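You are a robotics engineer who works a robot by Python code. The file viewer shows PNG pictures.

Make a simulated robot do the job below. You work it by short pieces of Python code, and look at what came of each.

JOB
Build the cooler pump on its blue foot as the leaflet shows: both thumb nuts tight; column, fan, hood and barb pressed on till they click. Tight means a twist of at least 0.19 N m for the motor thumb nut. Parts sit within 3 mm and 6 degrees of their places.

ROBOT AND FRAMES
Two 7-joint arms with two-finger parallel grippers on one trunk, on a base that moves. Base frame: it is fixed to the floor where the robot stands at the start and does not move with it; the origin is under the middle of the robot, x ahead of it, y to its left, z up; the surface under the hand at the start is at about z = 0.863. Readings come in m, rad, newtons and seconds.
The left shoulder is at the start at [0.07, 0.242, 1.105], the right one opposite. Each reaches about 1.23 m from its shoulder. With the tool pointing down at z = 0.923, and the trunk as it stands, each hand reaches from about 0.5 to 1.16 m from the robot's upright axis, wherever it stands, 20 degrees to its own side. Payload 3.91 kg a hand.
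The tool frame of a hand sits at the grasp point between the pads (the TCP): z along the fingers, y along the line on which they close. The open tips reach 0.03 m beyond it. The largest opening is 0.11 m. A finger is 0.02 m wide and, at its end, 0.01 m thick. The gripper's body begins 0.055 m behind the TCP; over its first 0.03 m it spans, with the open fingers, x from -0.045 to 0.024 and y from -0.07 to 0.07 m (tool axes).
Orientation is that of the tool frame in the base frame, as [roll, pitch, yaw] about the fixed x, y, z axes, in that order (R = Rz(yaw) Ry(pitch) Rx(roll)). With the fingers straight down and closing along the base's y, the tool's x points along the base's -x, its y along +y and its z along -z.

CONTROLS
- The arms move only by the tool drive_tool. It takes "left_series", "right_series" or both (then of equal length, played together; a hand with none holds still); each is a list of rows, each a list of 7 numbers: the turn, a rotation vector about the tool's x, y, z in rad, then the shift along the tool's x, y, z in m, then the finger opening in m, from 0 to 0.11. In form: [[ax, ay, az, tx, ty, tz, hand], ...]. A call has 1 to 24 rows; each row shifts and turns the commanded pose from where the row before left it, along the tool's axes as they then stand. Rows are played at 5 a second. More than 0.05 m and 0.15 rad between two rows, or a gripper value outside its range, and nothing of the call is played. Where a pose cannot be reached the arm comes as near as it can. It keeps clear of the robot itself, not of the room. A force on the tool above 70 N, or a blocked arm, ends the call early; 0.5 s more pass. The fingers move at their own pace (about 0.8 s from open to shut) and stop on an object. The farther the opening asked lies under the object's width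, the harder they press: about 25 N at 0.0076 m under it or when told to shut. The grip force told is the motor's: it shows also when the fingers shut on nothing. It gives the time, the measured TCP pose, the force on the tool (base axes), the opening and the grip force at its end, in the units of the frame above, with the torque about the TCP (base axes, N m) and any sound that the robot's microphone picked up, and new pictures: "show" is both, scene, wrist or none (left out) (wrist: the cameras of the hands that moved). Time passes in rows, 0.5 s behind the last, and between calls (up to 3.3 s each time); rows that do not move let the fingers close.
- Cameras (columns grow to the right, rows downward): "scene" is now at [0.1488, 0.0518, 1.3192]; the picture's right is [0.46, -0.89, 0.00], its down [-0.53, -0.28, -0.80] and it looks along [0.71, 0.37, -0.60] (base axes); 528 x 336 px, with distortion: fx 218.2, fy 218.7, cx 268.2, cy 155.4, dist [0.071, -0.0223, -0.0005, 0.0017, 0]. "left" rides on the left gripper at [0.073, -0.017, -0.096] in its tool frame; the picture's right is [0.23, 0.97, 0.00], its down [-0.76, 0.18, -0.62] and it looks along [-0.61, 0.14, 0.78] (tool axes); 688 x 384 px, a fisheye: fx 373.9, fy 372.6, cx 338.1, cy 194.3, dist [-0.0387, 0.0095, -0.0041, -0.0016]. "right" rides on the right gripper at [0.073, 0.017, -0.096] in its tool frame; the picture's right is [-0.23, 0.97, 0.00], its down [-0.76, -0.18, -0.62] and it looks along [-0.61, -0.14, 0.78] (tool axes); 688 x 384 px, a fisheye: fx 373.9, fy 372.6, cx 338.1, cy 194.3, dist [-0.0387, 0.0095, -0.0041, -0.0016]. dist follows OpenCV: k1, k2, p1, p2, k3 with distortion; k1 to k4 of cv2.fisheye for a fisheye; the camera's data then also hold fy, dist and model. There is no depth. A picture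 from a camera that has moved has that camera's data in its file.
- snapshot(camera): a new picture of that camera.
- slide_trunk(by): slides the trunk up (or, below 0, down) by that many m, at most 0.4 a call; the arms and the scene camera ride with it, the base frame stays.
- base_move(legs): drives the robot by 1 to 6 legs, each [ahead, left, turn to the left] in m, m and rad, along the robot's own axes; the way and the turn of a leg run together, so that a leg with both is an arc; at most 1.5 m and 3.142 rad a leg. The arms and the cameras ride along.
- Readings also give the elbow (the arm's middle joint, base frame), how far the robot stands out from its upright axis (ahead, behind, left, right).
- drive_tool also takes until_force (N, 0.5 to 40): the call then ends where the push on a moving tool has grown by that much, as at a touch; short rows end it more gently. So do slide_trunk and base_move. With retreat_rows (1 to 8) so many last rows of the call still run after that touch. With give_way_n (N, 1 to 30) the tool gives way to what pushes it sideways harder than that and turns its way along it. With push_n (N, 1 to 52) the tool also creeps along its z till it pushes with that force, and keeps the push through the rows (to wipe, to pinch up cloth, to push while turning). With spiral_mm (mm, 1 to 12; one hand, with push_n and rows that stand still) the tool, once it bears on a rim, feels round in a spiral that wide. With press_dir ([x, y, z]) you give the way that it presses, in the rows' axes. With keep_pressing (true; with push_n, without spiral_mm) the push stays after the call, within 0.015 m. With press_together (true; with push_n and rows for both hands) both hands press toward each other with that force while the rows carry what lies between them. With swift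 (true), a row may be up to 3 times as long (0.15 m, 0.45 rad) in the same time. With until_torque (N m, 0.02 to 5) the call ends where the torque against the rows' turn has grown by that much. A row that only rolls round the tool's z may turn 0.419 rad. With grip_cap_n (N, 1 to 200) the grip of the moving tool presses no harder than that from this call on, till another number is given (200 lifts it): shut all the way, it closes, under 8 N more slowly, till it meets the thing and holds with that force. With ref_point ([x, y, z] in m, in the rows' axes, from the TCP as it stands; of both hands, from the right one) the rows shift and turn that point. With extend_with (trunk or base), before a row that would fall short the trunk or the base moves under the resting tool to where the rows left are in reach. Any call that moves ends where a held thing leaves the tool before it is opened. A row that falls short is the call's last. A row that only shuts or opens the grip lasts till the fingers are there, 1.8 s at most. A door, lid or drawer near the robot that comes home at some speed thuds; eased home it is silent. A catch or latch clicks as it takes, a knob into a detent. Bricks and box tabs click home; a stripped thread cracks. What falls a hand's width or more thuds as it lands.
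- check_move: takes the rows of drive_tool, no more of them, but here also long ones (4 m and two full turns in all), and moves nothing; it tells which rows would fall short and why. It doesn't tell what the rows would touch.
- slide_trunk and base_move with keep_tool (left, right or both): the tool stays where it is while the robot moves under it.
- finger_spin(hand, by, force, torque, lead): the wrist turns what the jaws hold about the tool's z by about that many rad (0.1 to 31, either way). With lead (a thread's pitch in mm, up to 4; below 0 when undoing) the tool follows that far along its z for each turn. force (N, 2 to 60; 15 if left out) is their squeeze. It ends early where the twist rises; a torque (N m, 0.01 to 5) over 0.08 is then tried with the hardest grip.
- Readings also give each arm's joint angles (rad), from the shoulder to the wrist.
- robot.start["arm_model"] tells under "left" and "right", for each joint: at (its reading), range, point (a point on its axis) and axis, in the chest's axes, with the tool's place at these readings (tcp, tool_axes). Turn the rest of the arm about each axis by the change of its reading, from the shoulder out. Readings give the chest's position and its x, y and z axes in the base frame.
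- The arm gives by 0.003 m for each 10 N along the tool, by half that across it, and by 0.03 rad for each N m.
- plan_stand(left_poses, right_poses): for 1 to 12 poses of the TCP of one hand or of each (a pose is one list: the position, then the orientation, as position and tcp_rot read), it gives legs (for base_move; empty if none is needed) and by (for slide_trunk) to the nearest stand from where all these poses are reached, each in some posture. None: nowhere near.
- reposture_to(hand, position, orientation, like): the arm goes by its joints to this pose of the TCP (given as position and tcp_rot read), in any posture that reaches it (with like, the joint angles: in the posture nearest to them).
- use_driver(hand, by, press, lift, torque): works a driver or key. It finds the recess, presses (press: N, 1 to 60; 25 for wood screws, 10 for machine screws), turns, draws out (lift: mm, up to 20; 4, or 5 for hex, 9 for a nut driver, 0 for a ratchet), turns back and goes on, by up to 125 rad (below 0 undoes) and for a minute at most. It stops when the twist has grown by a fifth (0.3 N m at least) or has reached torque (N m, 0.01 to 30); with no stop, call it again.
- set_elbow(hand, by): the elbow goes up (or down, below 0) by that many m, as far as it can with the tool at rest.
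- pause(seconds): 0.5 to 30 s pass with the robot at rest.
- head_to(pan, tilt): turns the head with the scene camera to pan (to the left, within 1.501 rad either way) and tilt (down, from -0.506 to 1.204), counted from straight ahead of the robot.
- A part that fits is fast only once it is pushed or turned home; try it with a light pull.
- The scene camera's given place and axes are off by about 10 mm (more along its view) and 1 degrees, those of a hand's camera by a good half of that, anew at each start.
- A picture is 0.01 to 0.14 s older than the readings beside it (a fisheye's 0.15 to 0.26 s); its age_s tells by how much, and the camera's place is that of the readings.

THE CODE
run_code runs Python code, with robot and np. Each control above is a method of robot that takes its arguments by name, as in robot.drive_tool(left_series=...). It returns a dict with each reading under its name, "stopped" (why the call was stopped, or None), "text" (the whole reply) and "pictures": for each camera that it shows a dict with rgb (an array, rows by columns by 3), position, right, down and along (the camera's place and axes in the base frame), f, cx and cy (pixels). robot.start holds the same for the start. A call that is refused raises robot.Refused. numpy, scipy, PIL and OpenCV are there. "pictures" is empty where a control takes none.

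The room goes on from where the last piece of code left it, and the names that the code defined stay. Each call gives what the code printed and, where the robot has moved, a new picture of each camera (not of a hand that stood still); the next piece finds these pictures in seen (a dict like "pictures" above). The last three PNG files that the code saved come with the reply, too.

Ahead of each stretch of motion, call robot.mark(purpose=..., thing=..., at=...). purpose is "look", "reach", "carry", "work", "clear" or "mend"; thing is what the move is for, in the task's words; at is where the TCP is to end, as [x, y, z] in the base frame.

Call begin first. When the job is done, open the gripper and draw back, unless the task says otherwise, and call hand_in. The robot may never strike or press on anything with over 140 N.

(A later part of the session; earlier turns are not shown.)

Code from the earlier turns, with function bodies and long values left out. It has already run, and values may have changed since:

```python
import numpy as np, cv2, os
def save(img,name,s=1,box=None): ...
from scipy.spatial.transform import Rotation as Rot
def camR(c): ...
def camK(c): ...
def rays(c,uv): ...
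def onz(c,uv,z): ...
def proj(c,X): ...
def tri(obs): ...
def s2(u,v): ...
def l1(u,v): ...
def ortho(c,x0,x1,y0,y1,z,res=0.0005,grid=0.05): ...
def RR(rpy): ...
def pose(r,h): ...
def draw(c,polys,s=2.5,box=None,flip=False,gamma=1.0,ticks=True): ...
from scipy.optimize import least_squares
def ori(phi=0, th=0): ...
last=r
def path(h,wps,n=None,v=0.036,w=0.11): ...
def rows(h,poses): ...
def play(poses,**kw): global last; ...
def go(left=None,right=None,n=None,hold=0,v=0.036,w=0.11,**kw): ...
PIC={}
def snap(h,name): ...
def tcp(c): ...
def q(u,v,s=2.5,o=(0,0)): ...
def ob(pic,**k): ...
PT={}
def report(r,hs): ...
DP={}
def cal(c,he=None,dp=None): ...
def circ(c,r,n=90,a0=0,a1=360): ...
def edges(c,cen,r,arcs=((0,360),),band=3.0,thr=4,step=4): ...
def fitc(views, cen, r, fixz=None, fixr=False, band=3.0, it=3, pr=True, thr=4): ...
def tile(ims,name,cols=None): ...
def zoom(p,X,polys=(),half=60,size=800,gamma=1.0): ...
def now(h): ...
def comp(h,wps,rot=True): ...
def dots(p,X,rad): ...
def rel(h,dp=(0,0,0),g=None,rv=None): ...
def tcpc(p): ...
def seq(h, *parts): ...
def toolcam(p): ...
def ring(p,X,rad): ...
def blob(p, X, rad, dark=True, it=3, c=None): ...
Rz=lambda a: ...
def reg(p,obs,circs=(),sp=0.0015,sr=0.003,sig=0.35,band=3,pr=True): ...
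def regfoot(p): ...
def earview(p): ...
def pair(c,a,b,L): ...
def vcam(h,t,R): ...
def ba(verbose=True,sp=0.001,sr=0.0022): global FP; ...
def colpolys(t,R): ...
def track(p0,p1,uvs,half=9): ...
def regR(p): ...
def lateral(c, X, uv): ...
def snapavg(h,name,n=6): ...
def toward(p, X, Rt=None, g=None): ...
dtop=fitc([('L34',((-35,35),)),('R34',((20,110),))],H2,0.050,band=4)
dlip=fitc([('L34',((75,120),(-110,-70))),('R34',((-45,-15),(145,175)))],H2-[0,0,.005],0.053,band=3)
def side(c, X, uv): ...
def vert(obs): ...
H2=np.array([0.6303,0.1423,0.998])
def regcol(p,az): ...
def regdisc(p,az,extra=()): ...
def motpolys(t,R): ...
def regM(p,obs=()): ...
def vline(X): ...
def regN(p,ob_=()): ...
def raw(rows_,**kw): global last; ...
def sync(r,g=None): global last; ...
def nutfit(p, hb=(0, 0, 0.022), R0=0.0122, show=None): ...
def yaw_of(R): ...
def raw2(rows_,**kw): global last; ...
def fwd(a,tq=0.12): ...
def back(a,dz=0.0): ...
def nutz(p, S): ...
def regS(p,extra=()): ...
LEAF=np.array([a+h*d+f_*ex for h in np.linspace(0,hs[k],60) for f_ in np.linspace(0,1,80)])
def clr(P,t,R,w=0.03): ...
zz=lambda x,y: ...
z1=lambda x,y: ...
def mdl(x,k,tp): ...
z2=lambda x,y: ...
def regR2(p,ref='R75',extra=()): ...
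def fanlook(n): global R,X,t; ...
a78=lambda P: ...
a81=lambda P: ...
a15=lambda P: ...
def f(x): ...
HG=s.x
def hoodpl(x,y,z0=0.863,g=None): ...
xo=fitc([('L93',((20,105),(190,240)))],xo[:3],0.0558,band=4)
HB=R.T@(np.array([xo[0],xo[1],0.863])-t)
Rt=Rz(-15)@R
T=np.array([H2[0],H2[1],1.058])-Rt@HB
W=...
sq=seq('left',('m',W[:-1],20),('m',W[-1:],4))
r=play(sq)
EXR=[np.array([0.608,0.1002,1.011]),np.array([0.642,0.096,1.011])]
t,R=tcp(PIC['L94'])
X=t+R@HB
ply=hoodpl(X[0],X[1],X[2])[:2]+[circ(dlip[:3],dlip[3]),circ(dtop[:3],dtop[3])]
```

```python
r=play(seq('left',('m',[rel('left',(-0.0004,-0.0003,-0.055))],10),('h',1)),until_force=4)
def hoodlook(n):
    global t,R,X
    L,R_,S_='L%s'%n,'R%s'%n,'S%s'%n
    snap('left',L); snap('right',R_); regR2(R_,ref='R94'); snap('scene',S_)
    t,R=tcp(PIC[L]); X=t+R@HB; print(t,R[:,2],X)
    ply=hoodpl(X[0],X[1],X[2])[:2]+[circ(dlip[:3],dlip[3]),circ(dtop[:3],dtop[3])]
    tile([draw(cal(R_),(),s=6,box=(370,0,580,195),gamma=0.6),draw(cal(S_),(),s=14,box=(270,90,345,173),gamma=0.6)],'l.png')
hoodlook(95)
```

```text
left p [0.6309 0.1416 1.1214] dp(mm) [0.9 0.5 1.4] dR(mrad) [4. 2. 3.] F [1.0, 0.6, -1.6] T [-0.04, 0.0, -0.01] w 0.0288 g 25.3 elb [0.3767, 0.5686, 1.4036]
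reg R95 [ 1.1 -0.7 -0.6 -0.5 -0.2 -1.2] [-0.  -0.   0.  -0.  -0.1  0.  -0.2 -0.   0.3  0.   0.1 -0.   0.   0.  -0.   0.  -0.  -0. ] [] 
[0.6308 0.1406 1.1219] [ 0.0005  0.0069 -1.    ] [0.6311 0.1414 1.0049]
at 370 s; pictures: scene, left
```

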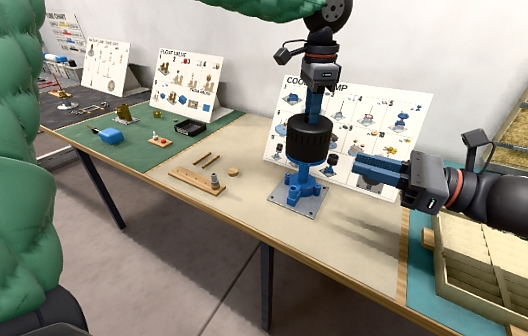

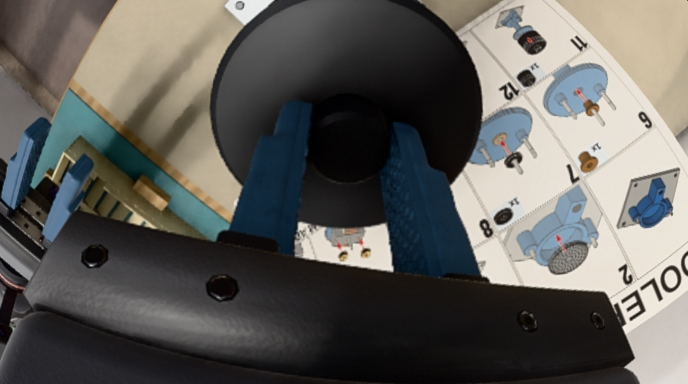

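View /workdir/runs/start0/l.png

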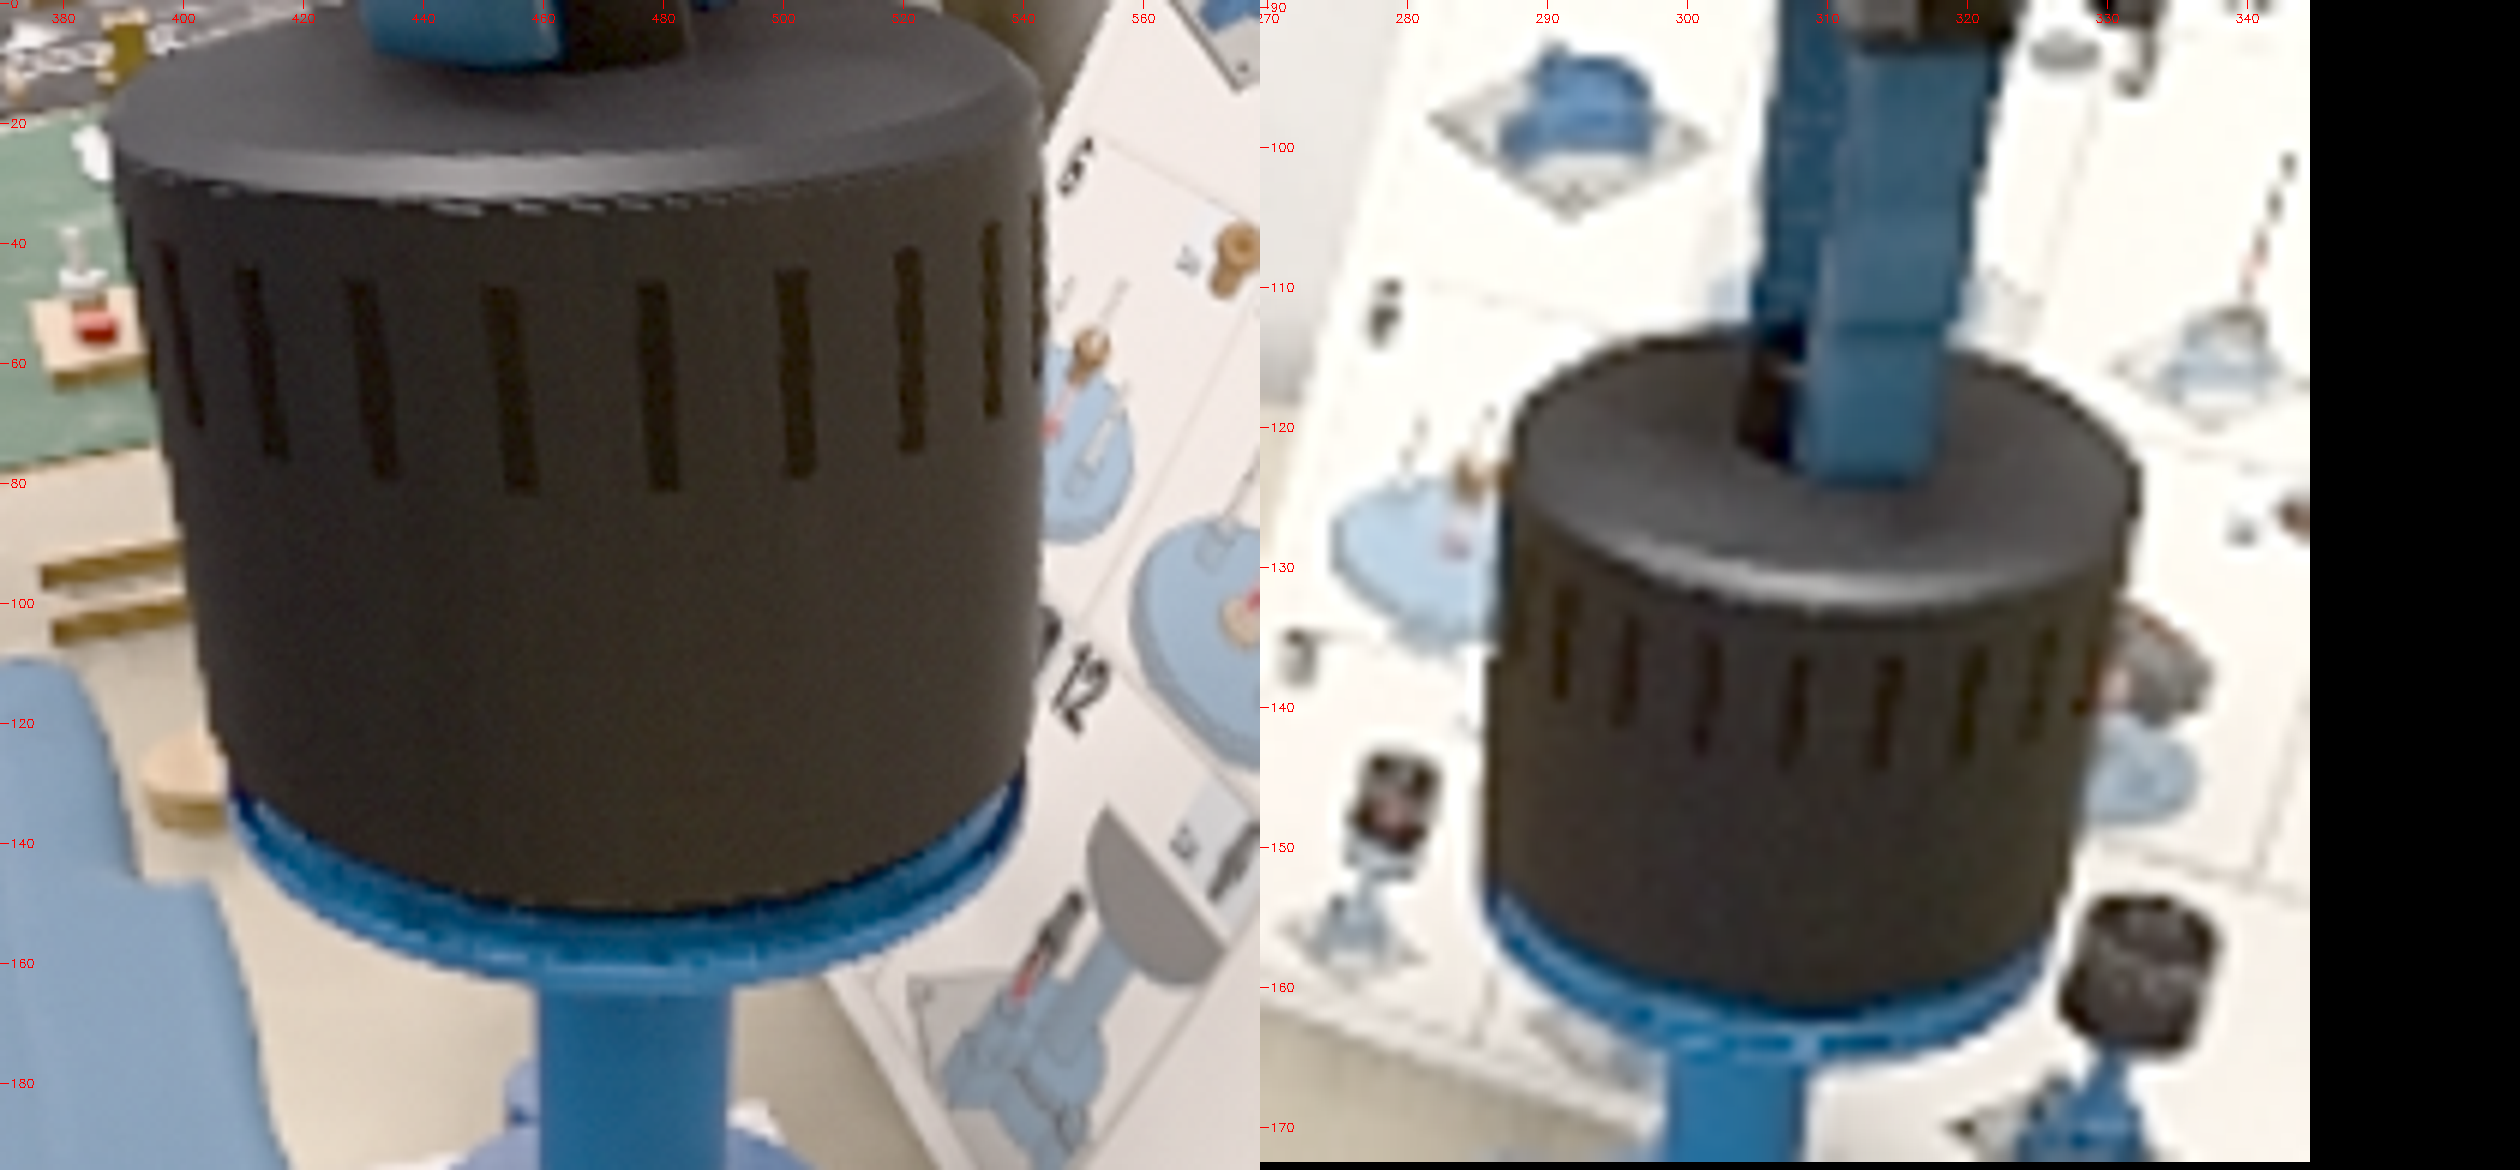

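```python
from scipy.ndimage import map_coordinates, gaussian_filter1d
def sil(p,cen,rad,zs,band=4,ch=0):
    c=cal(p); g=np.asarray(c['rgb']).astype(float)[...,ch]; o=c['position']; d=np.array(cen[:2])-o[:2]; L=np.linalg.norm(d); b=np.arctan2(d[1],d[0]); al=np.arcsin(rad/L); out=[]
    for z in zs:
        bs=[]
        for s_ in(1,-1):
            P=np.r_[o[:2]+L*np.cos(al)*np.array([np.cos(b+s_*al),np.sin(b+s_*al)]),z]; u,v=proj(c,P)
            us=u+np.arange(-band,band,0.05); pr=map_coordinates(g,[np.full(len(us),v),us],order=3); gr=gaussian_filter1d(np.gradient(pr),6)*(-s_)
            r_=rays(c,(us[np.argmax(gr)],v))[0]; bs.append(np.arctan2(r_[1],r_[0]))
        out.append((z,(np.mean(bs)-b)*L*1e3,np.sin((bs[0]-bs[1])/2)*L*1e3))
    return np.degrees(b),np.round(np.array(out),3)
for p,p0,bd in(('R95','R94',4),('S95','S94',2)):
    print(p,*sil(p,H2,0.0555,np.arange(1.008,1.08,0.008),bd)); print('lip',sil(p,H2,0.0545,[0.992,0.993,0.994],bd)[1].tolist(),'before',sil(p0,H2,0.0545,[0.992,0.993,0.994],bd)[1].tolist(),'tube',sil(p,H2,0.014,[0.935,0.94,0.945],bd)[1].tolist())
```

```text
R95 67.47683391827235 [[ 1.008  0.348 54.816]
 [ 1.016 -1.17  56.53 ]
 [ 1.024  0.371 55.211]
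 [ 1.032  0.576 55.23 ]
 [ 1.04   0.737 55.249]
 [ 1.048  0.563 55.164]
 [ 1.056  0.548 55.598]
 [ 1.064  0.87  55.449]
 [ 1.072  0.75  55.591]
 [ 1.08  -0.362 55.888]]
lip [[0.992, -0.183, 54.443], [0.993, -0.222, 54.364], [0.994, -0.22, 54.244]] before [[0.992, -0.326, 54.505], [0.993, -0.385, 54.366], [0.994, -0.362, 54.227]] tube [[0.935, -0.204, 14.204], [0.94, -0.225, 14.225], [0.945, -0.512, 14.467]]
S95 12.112568369532367 [[ 1.008 -0.798 54.707]
 [ 1.016 -1.217 55.006]
 [ 1.024 -0.464 54.92 ]
 [ 1.032 -0.691 55.283]
 [ 1.04  -0.386 55.116]
 [ 1.048  0.041 55.078]
 [ 1.056 -1.548 55.905]
 [ 1.064 -0.92  55.04 ]
 [ 1.072 -0.459 54.593]
 [ 1.08  -0.921 54.696]]
lip [[0.992, -0.197, 54.427], [0.993, -0.258, 54.488], [0.994, -0.258, 54.488]] before [[0.992, -0.179, 54.812], [0.993, -0.246, 54.745], [0.994, -0.246, 54.745]] tube [[0.935, -0.752, 14.197], [0.94, -0.547, 13.994], [0.945, -0.272, 13.997]]
at 370 s; pictures: none, as the robot has not moved
```

```python
r=play(seq('left',('m',[rel('left',(0.0009,0.0006,-0.002))],3),('m',[rel('left',(0.0009,0.0006,-0.015))],8)),until_force=9)
hoodlook(96); print(r.get('heard'))
```

```text
left p [0.6308 0.1417 1.1115] dp(mm) [-0.1  0.   6.5] dR(mrad) [4. 2. 3.] F [1.6, 1.4, 0.7] T [0.01, 0.03, 0.02] w 0.0288 g 25.4 elb [0.3791, 0.5687, 1.4019]
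   stopped: stopped in row 10 (left hand): the force on the tool changed by as much as was asked; the commanded pose now lies on the row's line, as far along as the tool got {'heard': 'snap', 'stopped in row 10 (left hand)': "the force on the tool changed by as much as was asked; the commanded pose now lies on the row's line, as far along as the tool got"}
reg R96 [ 1.3 -0.6 -0.7 -0.4  0.3 -1.2] [ 0.1  0.  -0.  -0.1  0.1  0.  -0.2 -0.   0.  -0.  -0.   0.  -0.   0.  -0.   0.   0.   0. ] [] 
[0.6299 0.1407 1.1133] [-0.0002  0.0072 -1.    ] [0.6301 0.1415 0.9963]
snap
at 373 s; pictures: scene, left
```

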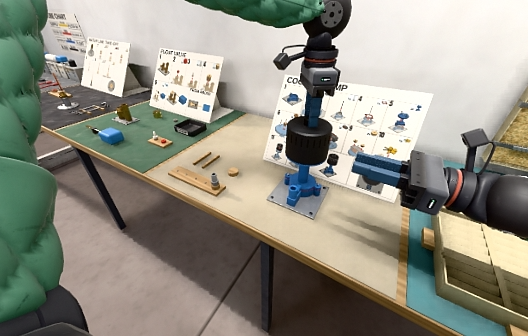

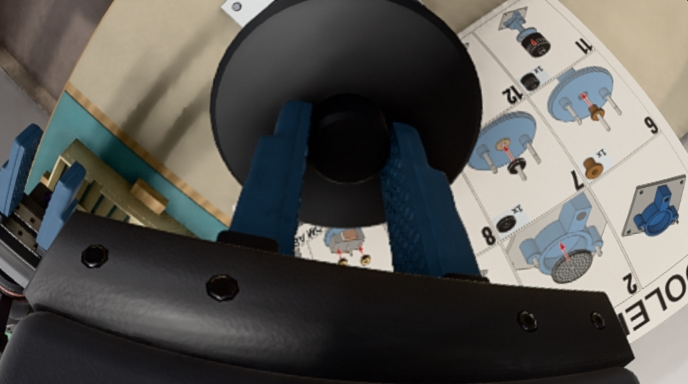

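View /workdir/runs/start0/l.png

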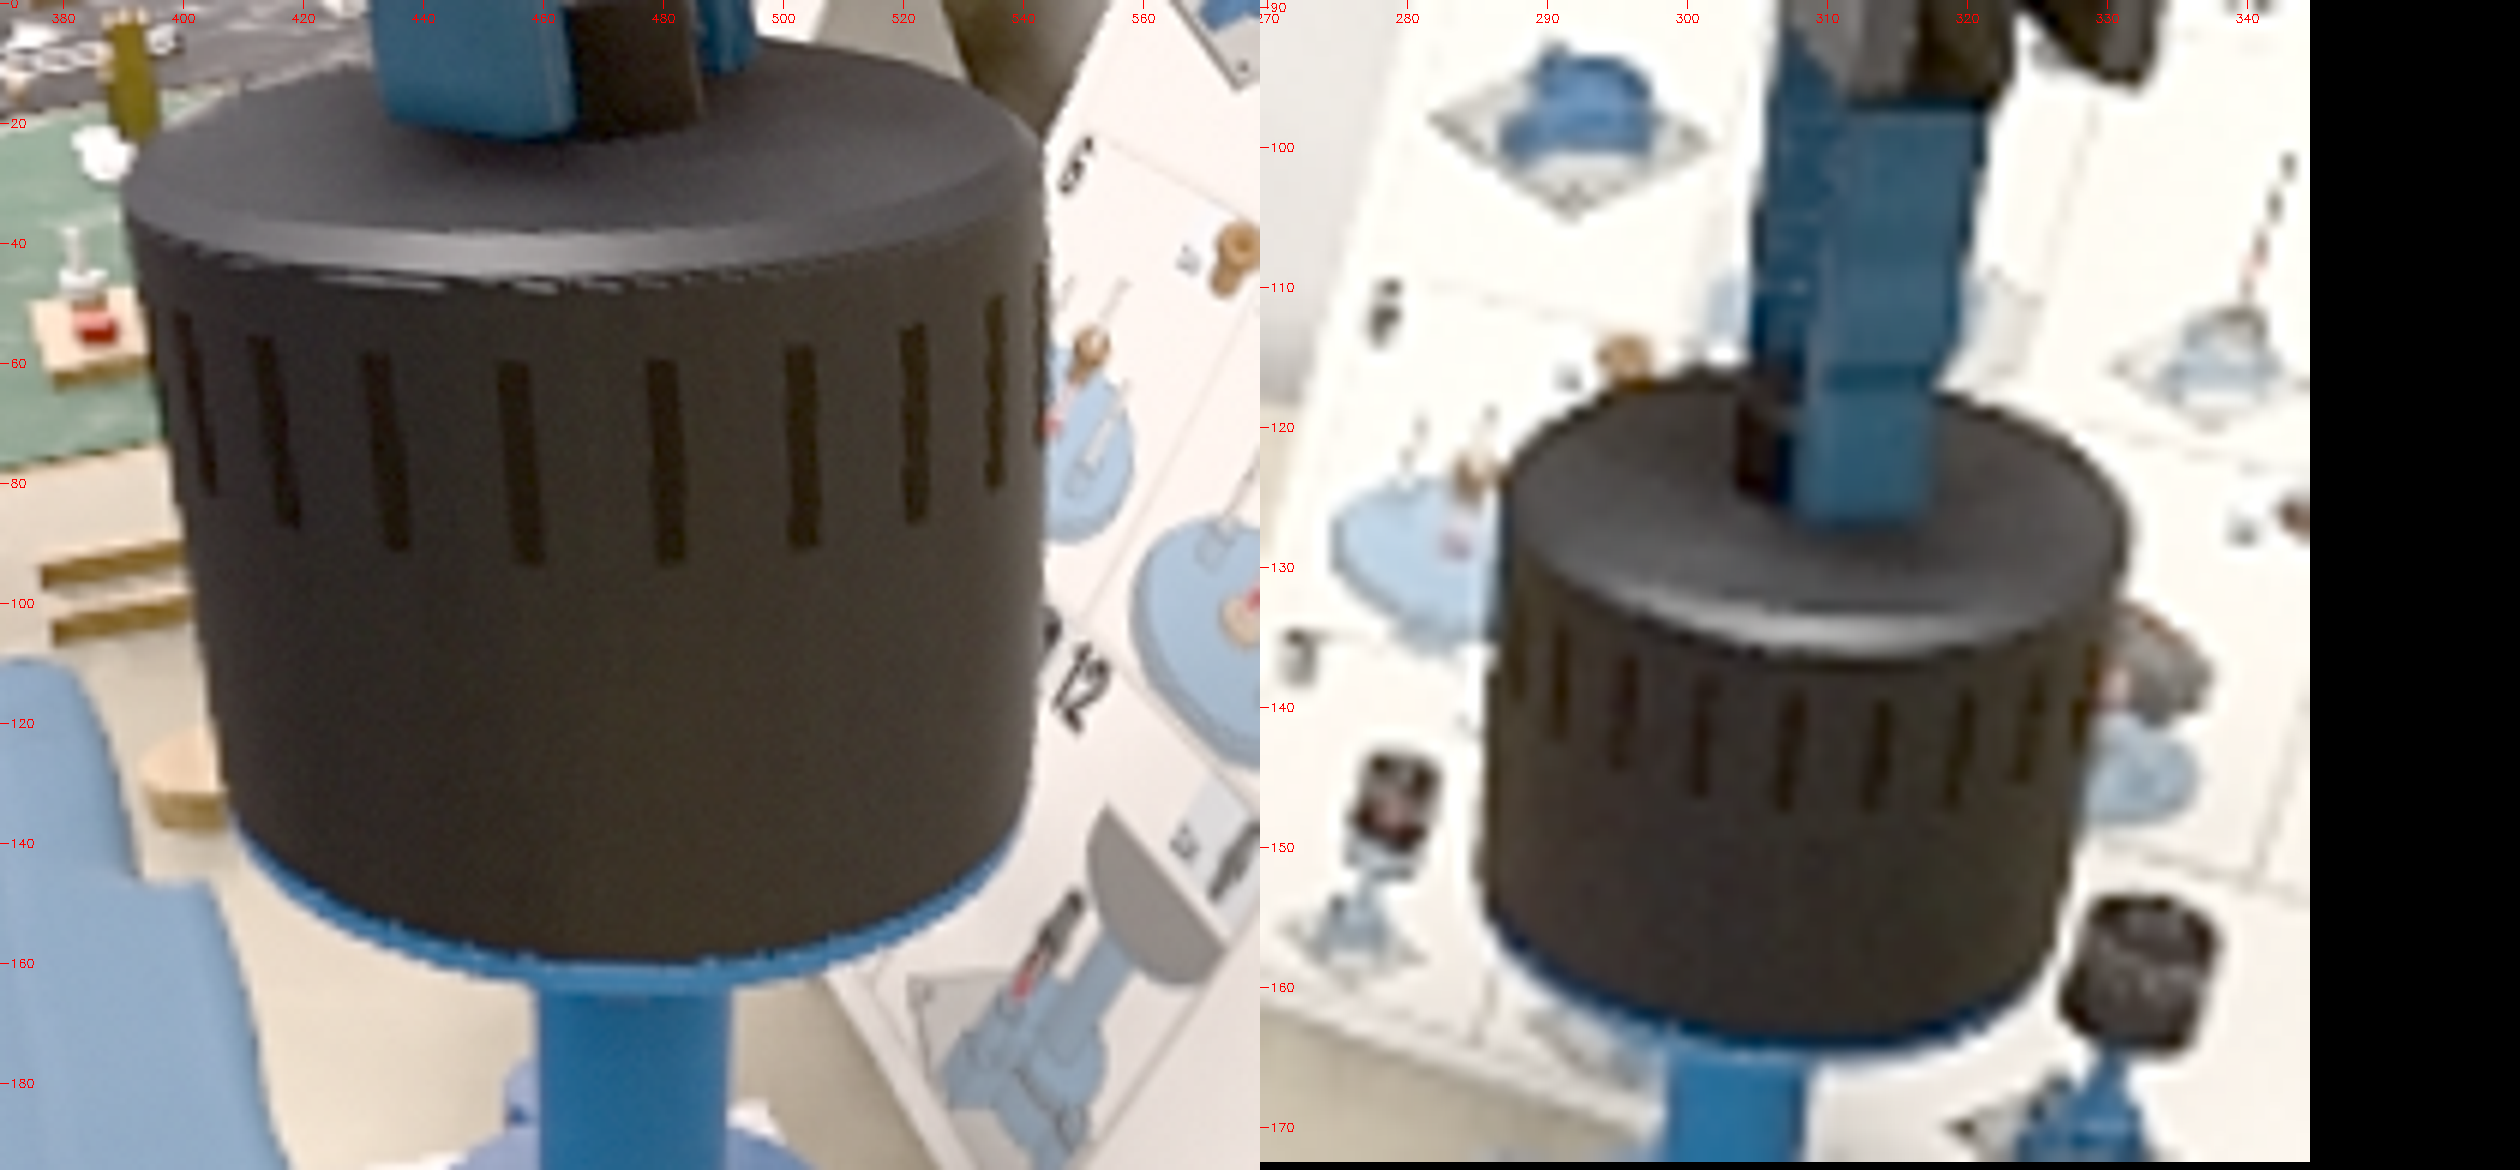

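```python
robot.mark(purpose='work',thing='hood',at=[0.6308,0.1417,1.1125])
r=play(seq('left',('m',[rel('left',(0.0002,0.0002,0.0011))],3),('h',3)))
print(r.get('heard'),r.get('left_mean force'))
snap('right','R97'); regR2('R97',ref='R96'); print(track('R96','R97',[(456,75),(481,75),(522,70),(474,165),(549,114)]))
BT=np.array(PT['barb'])
tile([zoom(p,BT-[0,0,0.025],[[BT]],half=h,size=600,gamma=0.8) for p,h in(('L64',35),('L36',80),('R82',30),('L67',70))],'a.png')
```

```text
left p [0.6308 0.1418 1.1115] dp(mm) [-0.2 -0.1 -1.1] dR(mrad) [0. 0. 0.] F [3.7, -2.7, -1.9] T [-0.07, 0.01, 0.03] w 0.0288 g 25.2 elb [0.3777, 0.5706, 1.4011]
   stopped: None {'left_mean force': [3.05, -2.33, -1.85], 'right_mean force': [0.29, -0.18, 0.12]}
None [3.05, -2.33, -1.85]
reg R97 [ 0.7 -0.8 -0.5 -0.3 -1.1 -1.3] [-0.1  0.   0.1  0.1  0.  -0.1  0.  -0.1  0.  -0.   0.   0.  -0.  -0.1  0.1  0.   0.   0.1 -0.1 -0. ] [] 
[[456.      75.2      0.9598]
 [480.6     70.4      0.9735]
 [521.8     68.       0.9732]
 [474.     165.       0.9967]
 [548.8    114.2      0.9961]]
at 374 s; pictures: scene
```

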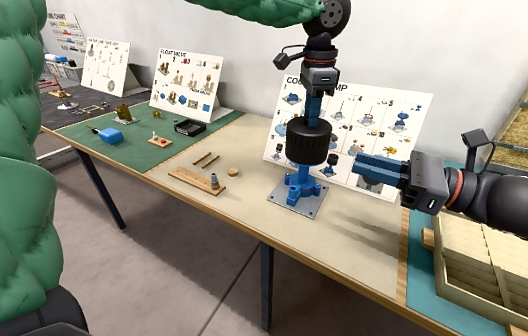

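View /workdir/runs/start0/a.png

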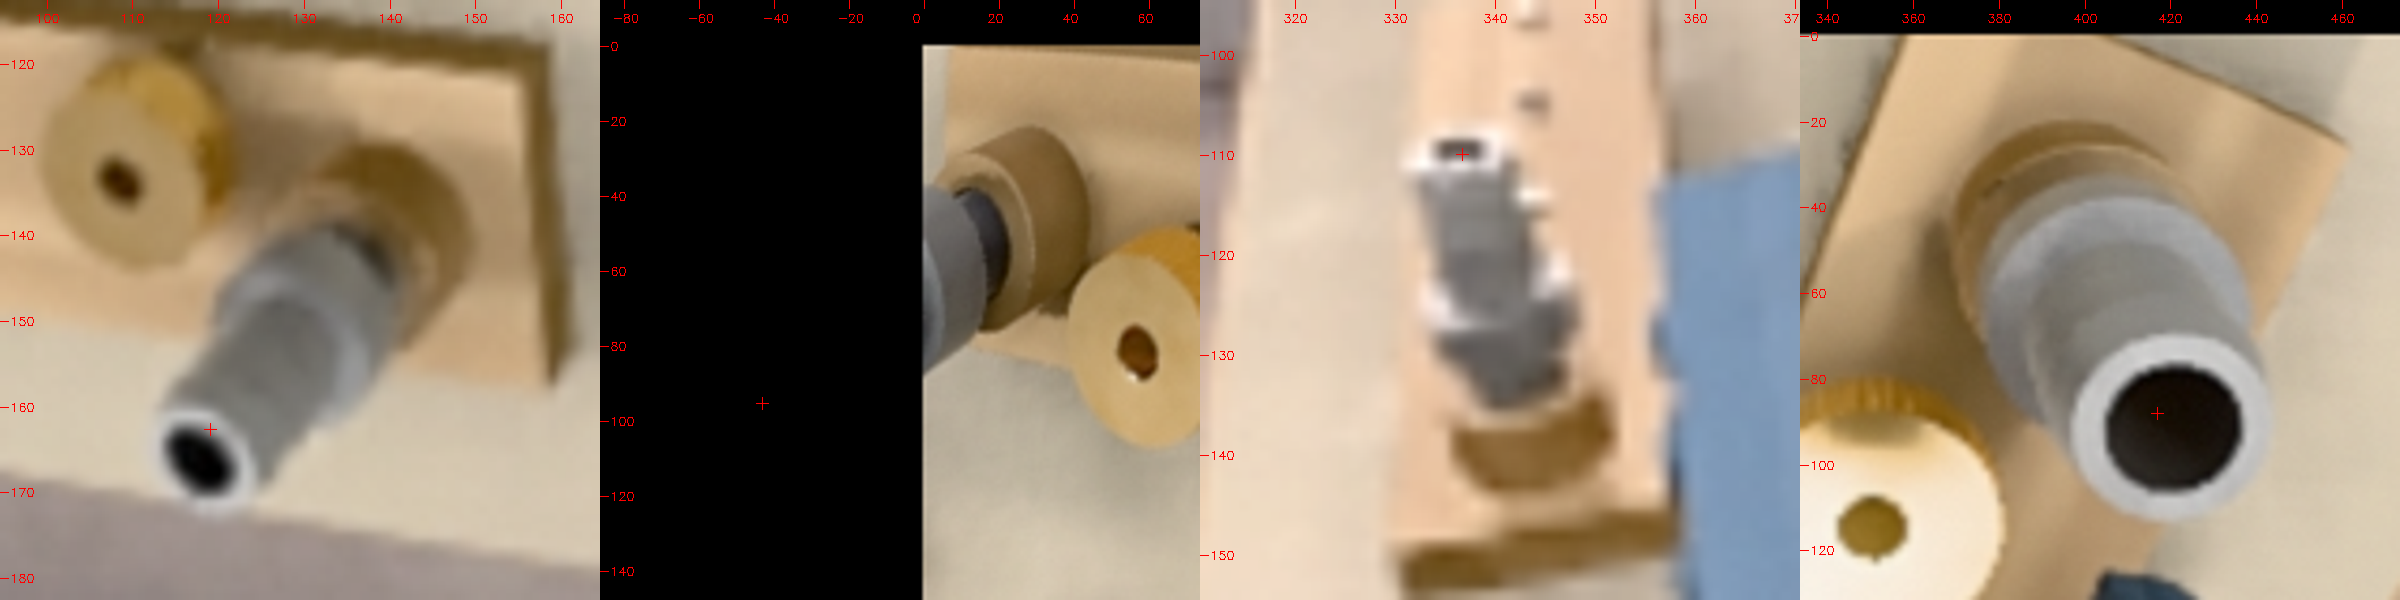

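```python
ims=[]
for p in PIC:
    c=cal(p)
    if c['hand']=='scene' : continue
    X_=BT-[0,0,0.02]; d=X_-c['position']
    if d@c['along']<0.05: continue
    u,v=proj(c,X_)
    if 0<u<688 and 0<v<260 and np.linalg.norm(d)<0.5: print(p,np.round([u,v]),round(np.linalg.norm(d),3),'elev',round(np.degrees(np.arcsin(-d[2]/np.linalg.norm(d)))),p in DP)
tile([draw(cal(p),(),s=6,box=(380,90,570,190),gamma=0.6) for p in('R96','R97')],'l.png')
```

```text
L2 [194.   2.] 0.382 elev 67 True
L12 [620.  19.] 0.374 elev 48 True
L13 [636.  25.] 0.358 elev 45 True
L14 [644.  29.] 0.351 elev 44 True
R22 [135. 230.] 0.43 elev 49 True
R23 [  8. 214.] 0.319 elev 28 True
R24 [  4. 208.] 0.319 elev 27 False
R25 [  5. 209.] 0.316 elev 27 False
R26 [  4. 206.] 0.316 elev 27 False
L32 [649.   1.] 0.342 elev 44 False
L33 [661.   8.] 0.331 elev 42 False
L35 [20. 46.] 0.201 elev 41 True
L54 [213. 212.] 0.174 elev 45 True
L55 [213. 247.] 0.157 elev 40 False
L58 [149. 176.] 0.378 elev 45 False
L59 [149. 176.] 0.378 elev 45 False
L62_0 [380. 251.] 0.396 elev 42 False
L62_1 [381. 250.] 0.398 elev 42 False
L63 [94. 93.] 0.361 elev 48 False
L64 [128. 151.] 0.374 elev 46 False
L67 [407.  67.] 0.13 elev 69 False
L68 [407.  94.] 0.11 elev 65 False
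L72 [35. 44.] 0.389 elev 43 False
at 374 s; pictures: none, as the robot has not moved
```

```python
def barbpl(P,ax=None):
    P=np.array(P); return [circ(P,0.0072),circ(P-[0,0,0.022],0.0107),circ(P-[0,0,0.030],0.0107),circ(P-[0,0,0.040],0.007),circ(P-[0,0,0.049],0.007)]
ims=[zoom(p,BT-[0,0,0.025],barbpl(BT)+[circ([BT[0],BT[1],0.882],0.012)],half=h,size=620,gamma=0.8) for p,h in(('R22',28),('R23',36),('L35',70),('L13',32))]
SK=np.array([0.5637,0.1496,0.920])
ims+=[zoom(p,SK,[circ(SK,0.0075),circ(SK,0.012)],half=h,size=620,gamma=0.8) for p,h in(('L66',30),('L82',30),('S96',16),('R97',40))]
tile(ims,'a.png',cols=4)
```

```text
at 374 s; pictures: none, as the robot has not moved
```

View /workdir/runs/start0/a.png

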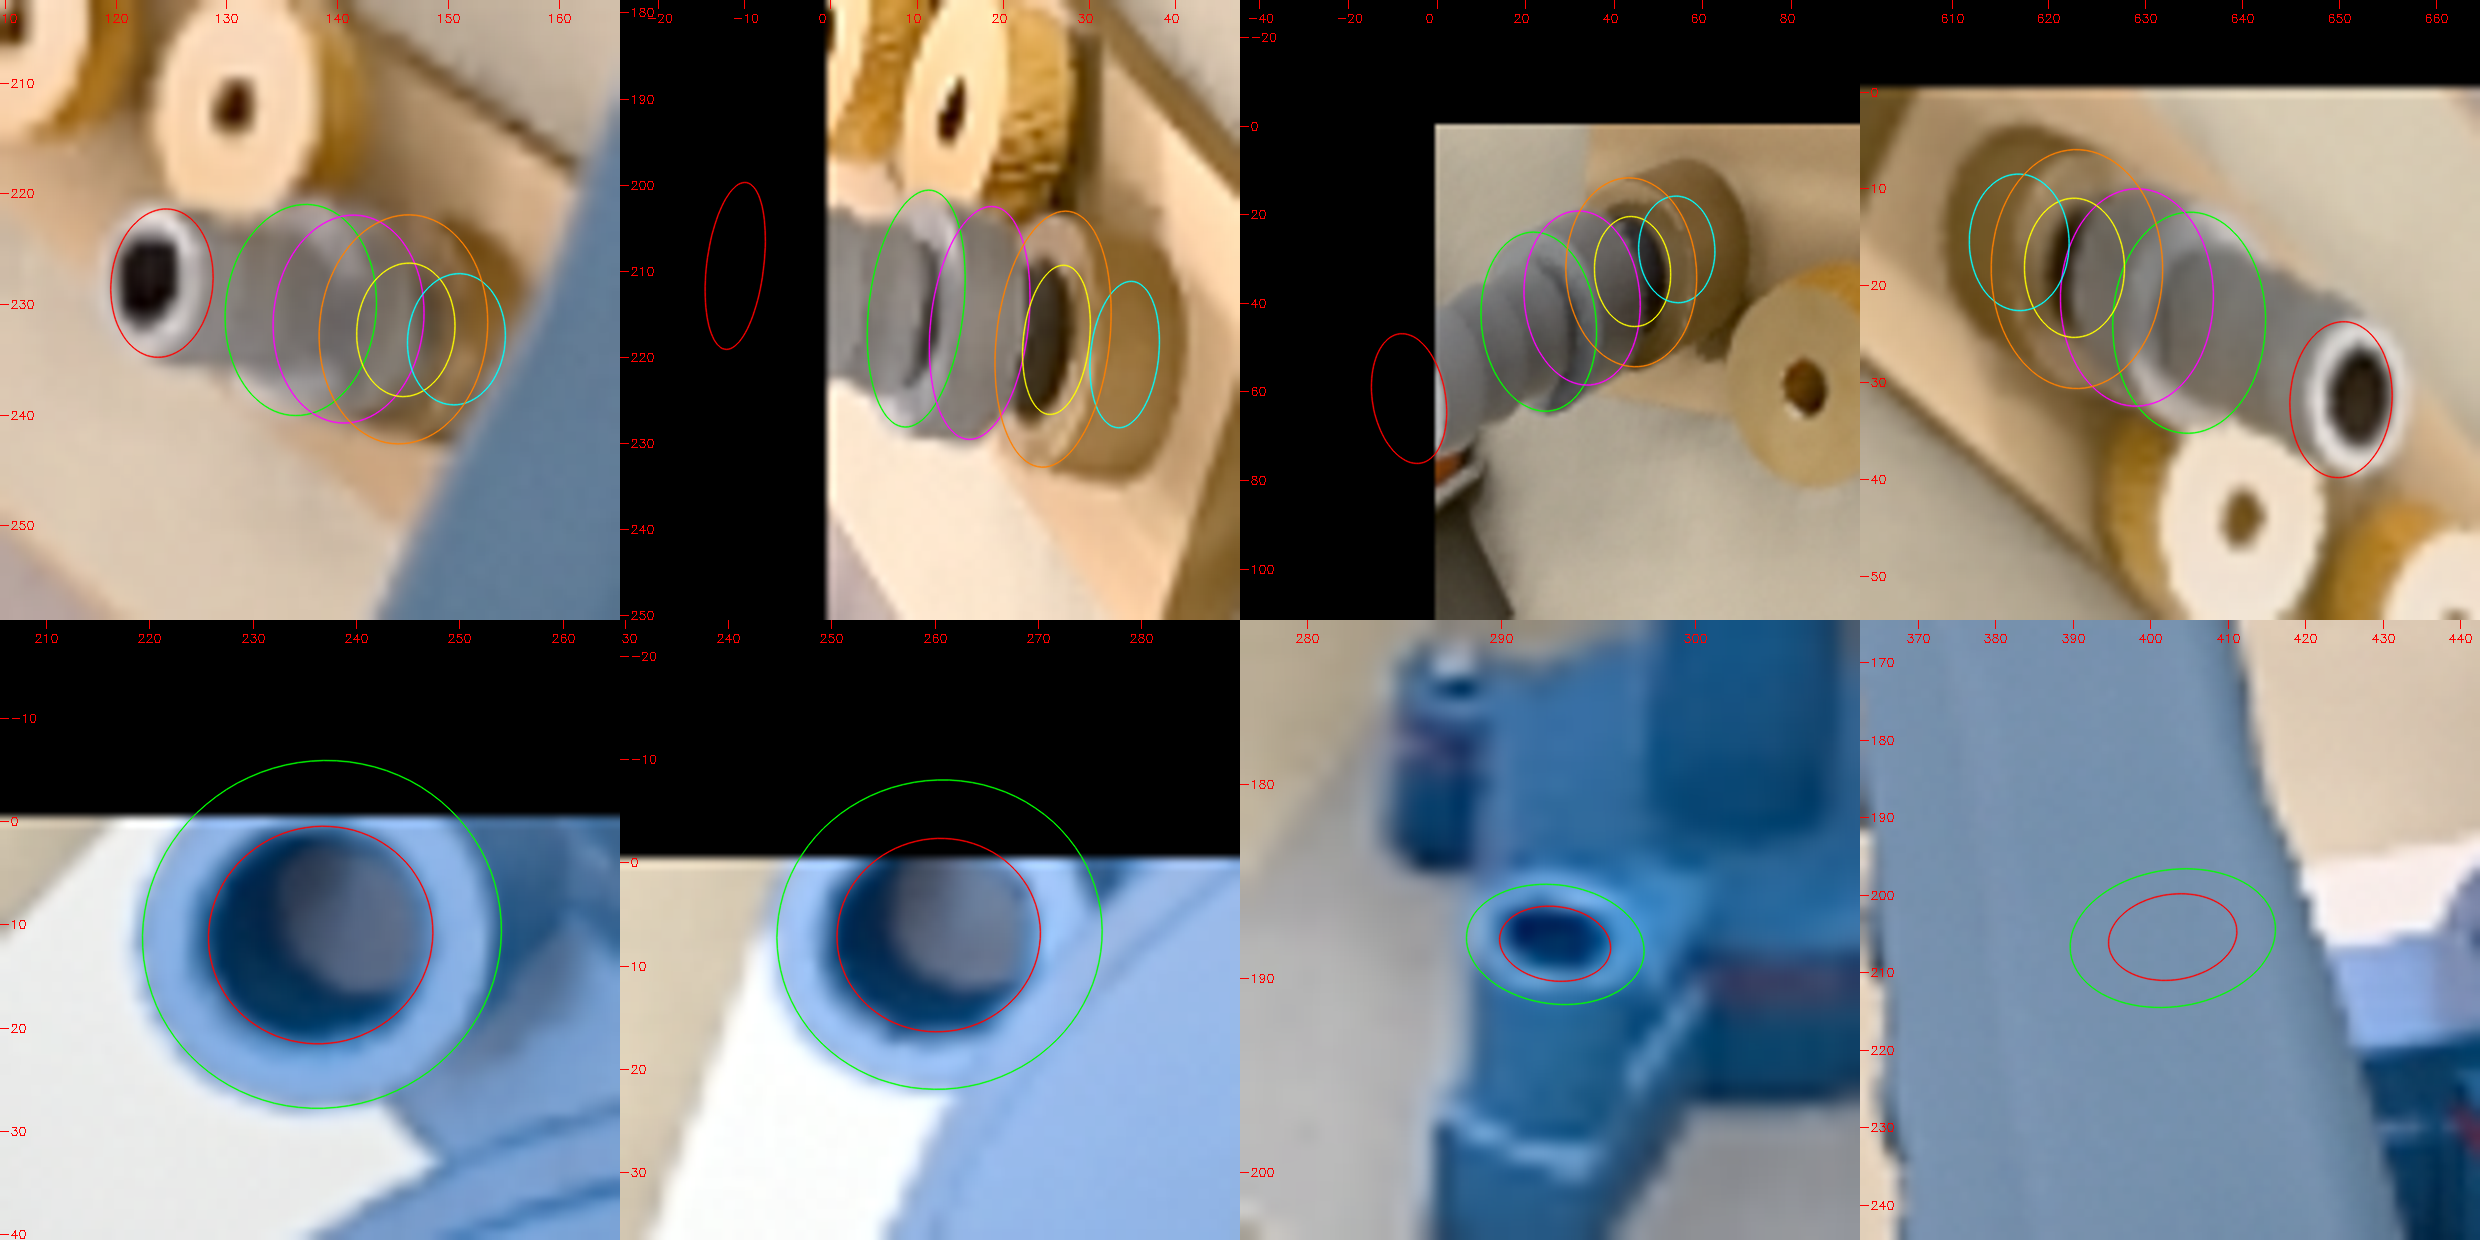

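```python
AM=robot.start['arm_model']; print(AM['left']['range'],AM['left']['at'])
def fk(h,q,ch=None):
    m=AM[h]; Rr=np.eye(3); tt=np.zeros(3); pts=[]
    for k in range(7):
        a=Rr@np.array(m['axis'][k]); p=Rr@np.array(m['point'][k])+tt; pts.append(p)
        Q=Rot.from_rotvec(a/np.linalg.norm(a)*(q[k]-m['at'][k])).as_matrix(); Rr=Q@Rr; tt=Q@(tt-p)+p
    C=np.array(last['chest axes']).T; o=np.array(last['chest position'])
    return o+C@(Rr@np.array(m['tcp'])+tt),C@Rr@np.array(m['tool_axes']).T,[o+C@p for p in pts]
q0=np.array(last['left_joint angles']); p_,R_,pts=fk('left',q0); print(p_,R_[:,2],yaw_of(R_),pts[3],pts[5])
def ik(h,q,p,R):
    lo,hi=np.array(AM[h]['range']).T
    f=lambda x:(lambda a:np.r_[(a[0]-p)*1e3,Rot.from_matrix(a[1]@R.T).as_rotvec()*300,(x-q)*1.0])(fk(h,x))
    s=least_squares(f,np.clip(q,lo+.051,hi-.051),bounds=(lo+.05,hi-.05)); return s.x,np.abs(s.fun[:6]).max()
def follow(h,q,A,B,n=8):
    w=Rot.from_matrix(A[1].T@B[1]).as_rotvec(); m6=9
    for k in range(1,n+1):
        q,e=ik(h,q,A[0]+(B[0]-A[0])*k/n,A[1]@Rot.from_rotvec(w*k/n).as_matrix()); m6=min(m6,abs(q[5]))
    return q,e,m6
HP=np.vstack([circ([H2[0],H2[1],z],0.0555,90) for z in np.linspace(0.99,1.077,12)]+[circ([H2[0],H2[1],1.093],0.015,12)])
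SK=np.array([0.5637,0.1491,0.920]); GD=np.array([0,0,0.021])
for ph,th in((-20,45),(-35,40),(-35,45),(-50,35),(-50,45),(-60,35)):
    Rg=ori(ph,th); Tp=np.array([BT[0],BT[1],0.916])-Rg@GD; Ts=np.array([SK[0],SK[1],0.946])-Rg@GD
    cl=[clr(HP,Ts+[0,0,dz],Rg,0.016) for dz in(0,0.015,0.03)]
    q1,e1,m1=follow('left',q0,(p_,R_),(Tp,Rg)); q2,e2,m2=follow('left',q1,(Tp,Rg),(Ts,Rg))
    print(ph,th,{k:round(float(min(c_[k] for c_ in cl)),3) for k in cl[0]},'\n  ',np.round(q1,2),round(e1,1),round(m1,2),np.round(q2,2),round(e2,1),round(m2,2),np.round(fk('left',q2)[2][3],2))
```

```text
[[-1.15192, 2.96706], [-0.40143, 2.56563], [-2.56563, 2.56563], [0.03491, 2.51327], [-2.86234, 2.86234], [-2.00713, 2.00713], [-3.00197, 3.00197]] [0.26477, 1.80362, 0.07784, 1.74341, 1.85843, -1.85947, 0.19234]
[0.6213 0.1355 1.1195] [ 0.007   0.011  -0.9999] -59.8705613615496 [0.3785 0.5615 1.4045] [0.62   0.1334 1.3095]
-20 45 {'f': 0.0, 'b': 0.0, 'w': -0.041, 'c': -0.016} 
   [-0.83  2.3   0.54  2.05  2.21 -1.69  0.44] 0.0 1.4 [-1.1   2.52  0.99  1.97  2.38 -1.71  0.76] 10.7 1.63 [0.49 0.53 1.29]
-35 40 {'f': 0.0, 'b': 0.0, 'w': -0.043, 'c': -0.007} 
   [-0.81  2.3   0.56  2.13  2.05 -1.67  0.3 ] 0.0 1.39 [-1.1   2.52  1.04  2.03  2.22 -1.73  0.6 ] 15.5 1.62 [0.49 0.53 1.29]
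-35 45 {'f': 0.0, 'b': 0.0, 'w': -0.042, 'c': -0.011} 
   [-0.83  2.34  0.55  2.11  2.08 -1.71  0.29] 0.0 1.4 [-1.1   2.52  1.03  2.02  2.26 -1.78  0.6 ] 24.9 1.68 [0.49 0.53 1.29]
-50 35 {'f': 0.0, 'b': 0.0, 'w': -0.043, 'c': 0.0} 
   [-0.79  2.27  0.59  2.21  1.89 -1.64  0.14] 0.0 1.39 [-1.1   2.52  1.08  2.09  2.07 -1.74  0.43] 15.0 1.59 [0.49 0.53 1.29]
-50 45 {'f': 0.0, 'b': 0.0, 'w': -0.031, 'c': -0.009} 
   [-0.83  2.37  0.56  2.17  1.94 -1.72  0.15] 0.0 1.4 [-1.1   2.52  1.06  2.07  2.13 -1.84  0.43] 36.4 1.69 [0.49 0.53 1.29]
-60 35 {'f': 0.0, 'b': 0.0, 'w': -0.032, 'c': 0.002} 
   [-0.79  2.27  0.59  2.25  1.8  -1.64  0.03] 0.0 1.39 [-1.1   2.52  1.1   2.12  1.99 -1.76  0.31] 19.3 1.6 [0.49 0.53 1.29]
at 374 s; pictures: none, as the robot has not moved
```

```python
for ph,th in((-10,40),(-25,40),(-40,35),(-40,45),(-55,35),(-55,45)):
    Rg=ori(ph,-th); Tp=np.array([BT[0],BT[1],0.916])-Rg@GD; Ts=np.array([SK[0],SK[1],0.946])-Rg@GD
    cl=[clr(HP,Ts+[0,0,dz],Rg,0.016) for dz in(0,0.015,0.03)]
    q1,e1,m1=follow('left',q0,(p_,R_),(Tp,Rg)); q2,e2,m2=follow('left',q1,(Tp,Rg),(Ts,Rg))
    print(ph,th,Rg[:,2],{k:round(float(min(c_[k] for c_ in cl)),3) for k in cl[0]},'\n  ',np.round(q1,2),round(e1,1),round(m1,2),np.round(fk('left',q1)[2][3],2),np.round(q2,2),round(e2,1),round(m2,2),np.round(fk('left',q2)[2][3],2))
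```

```text
-10 40 [ 0.633  -0.1116 -0.766 ] {'f': 0.007, 'b': 0.026, 'w': 0.057, 'c': 0.126} 
   [-0.92  1.52  0.89  2.46  1.14 -1.04  0.76] 39.2 1.04 [0.08 0.78 1.08] [-1.1   2.24  1.11  2.46  1.03 -1.19  1.52] 40.2 1.04 [0.4  0.64 1.25]
-25 40 [ 0.5826 -0.2717 -0.766 ] {'f': 0.004, 'b': 0.022, 'w': 0.055, 'c': 0.125} 
   [-0.83  1.43  0.82  2.46  1.29 -0.98  0.39] 20.4 0.98 [0.05 0.78 1.05] [-1.1   2.13  1.09  2.46  1.07 -0.99  1.18] 35.3 0.91 [0.36 0.68 1.23]
-40 35 [ 0.4394 -0.3687 -0.8192] {'f': 0.0, 'b': 0.007, 'w': 0.041, 'c': 0.112} 
   [-0.78  1.43  0.8   2.45  1.47 -1.05  0.1 ] 0.0 1.05 [0.05 0.78 1.05] [-1.1   2.07  1.11  2.46  1.26 -0.9   0.81] 11.9 0.88 [0.33 0.69 1.22]
-40 45 [ 0.5417 -0.4545 -0.7071] {'f': 0.0, 'b': 0.022, 'w': 0.059, 'c': 0.127} 
   [-0.82  1.33  0.81  2.46  1.45 -0.9   0.02] 1.9 0.9 [0.01 0.77 1.01] [-1.1   2.03  1.05  2.46  1.09 -0.74  0.86] 29.2 0.72 [0.32 0.71 1.21]
-55 35 [ 0.329  -0.4698 -0.8192] {'f': 0.0, 'b': 0.0, 'w': 0.034, 'c': 0.105} 
   [-0.81  1.45  0.83  2.39  1.68 -1.04 -0.27] 0.0 1.04 [0.06 0.78 1.06] [-0.93  2.07  0.9   2.45  1.43 -0.71  0.45] 0.0 0.71 [0.31 0.69 1.26]
-55 45 [ 0.4056 -0.5792 -0.7071] {'f': 0.0, 'b': 0.01, 'w': 0.052, 'c': 0.119} 
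   [-0.84  1.36  0.83  2.39  1.73 -0.91 -0.38] 0.0 0.91 [0.02 0.77 1.03] [-1.04  1.98  0.97  2.46  1.29 -0.6   0.47] 5.8 0.6 [0.29 0.72 1.21]
at 374 s; pictures: none, as the robot has not moved
```

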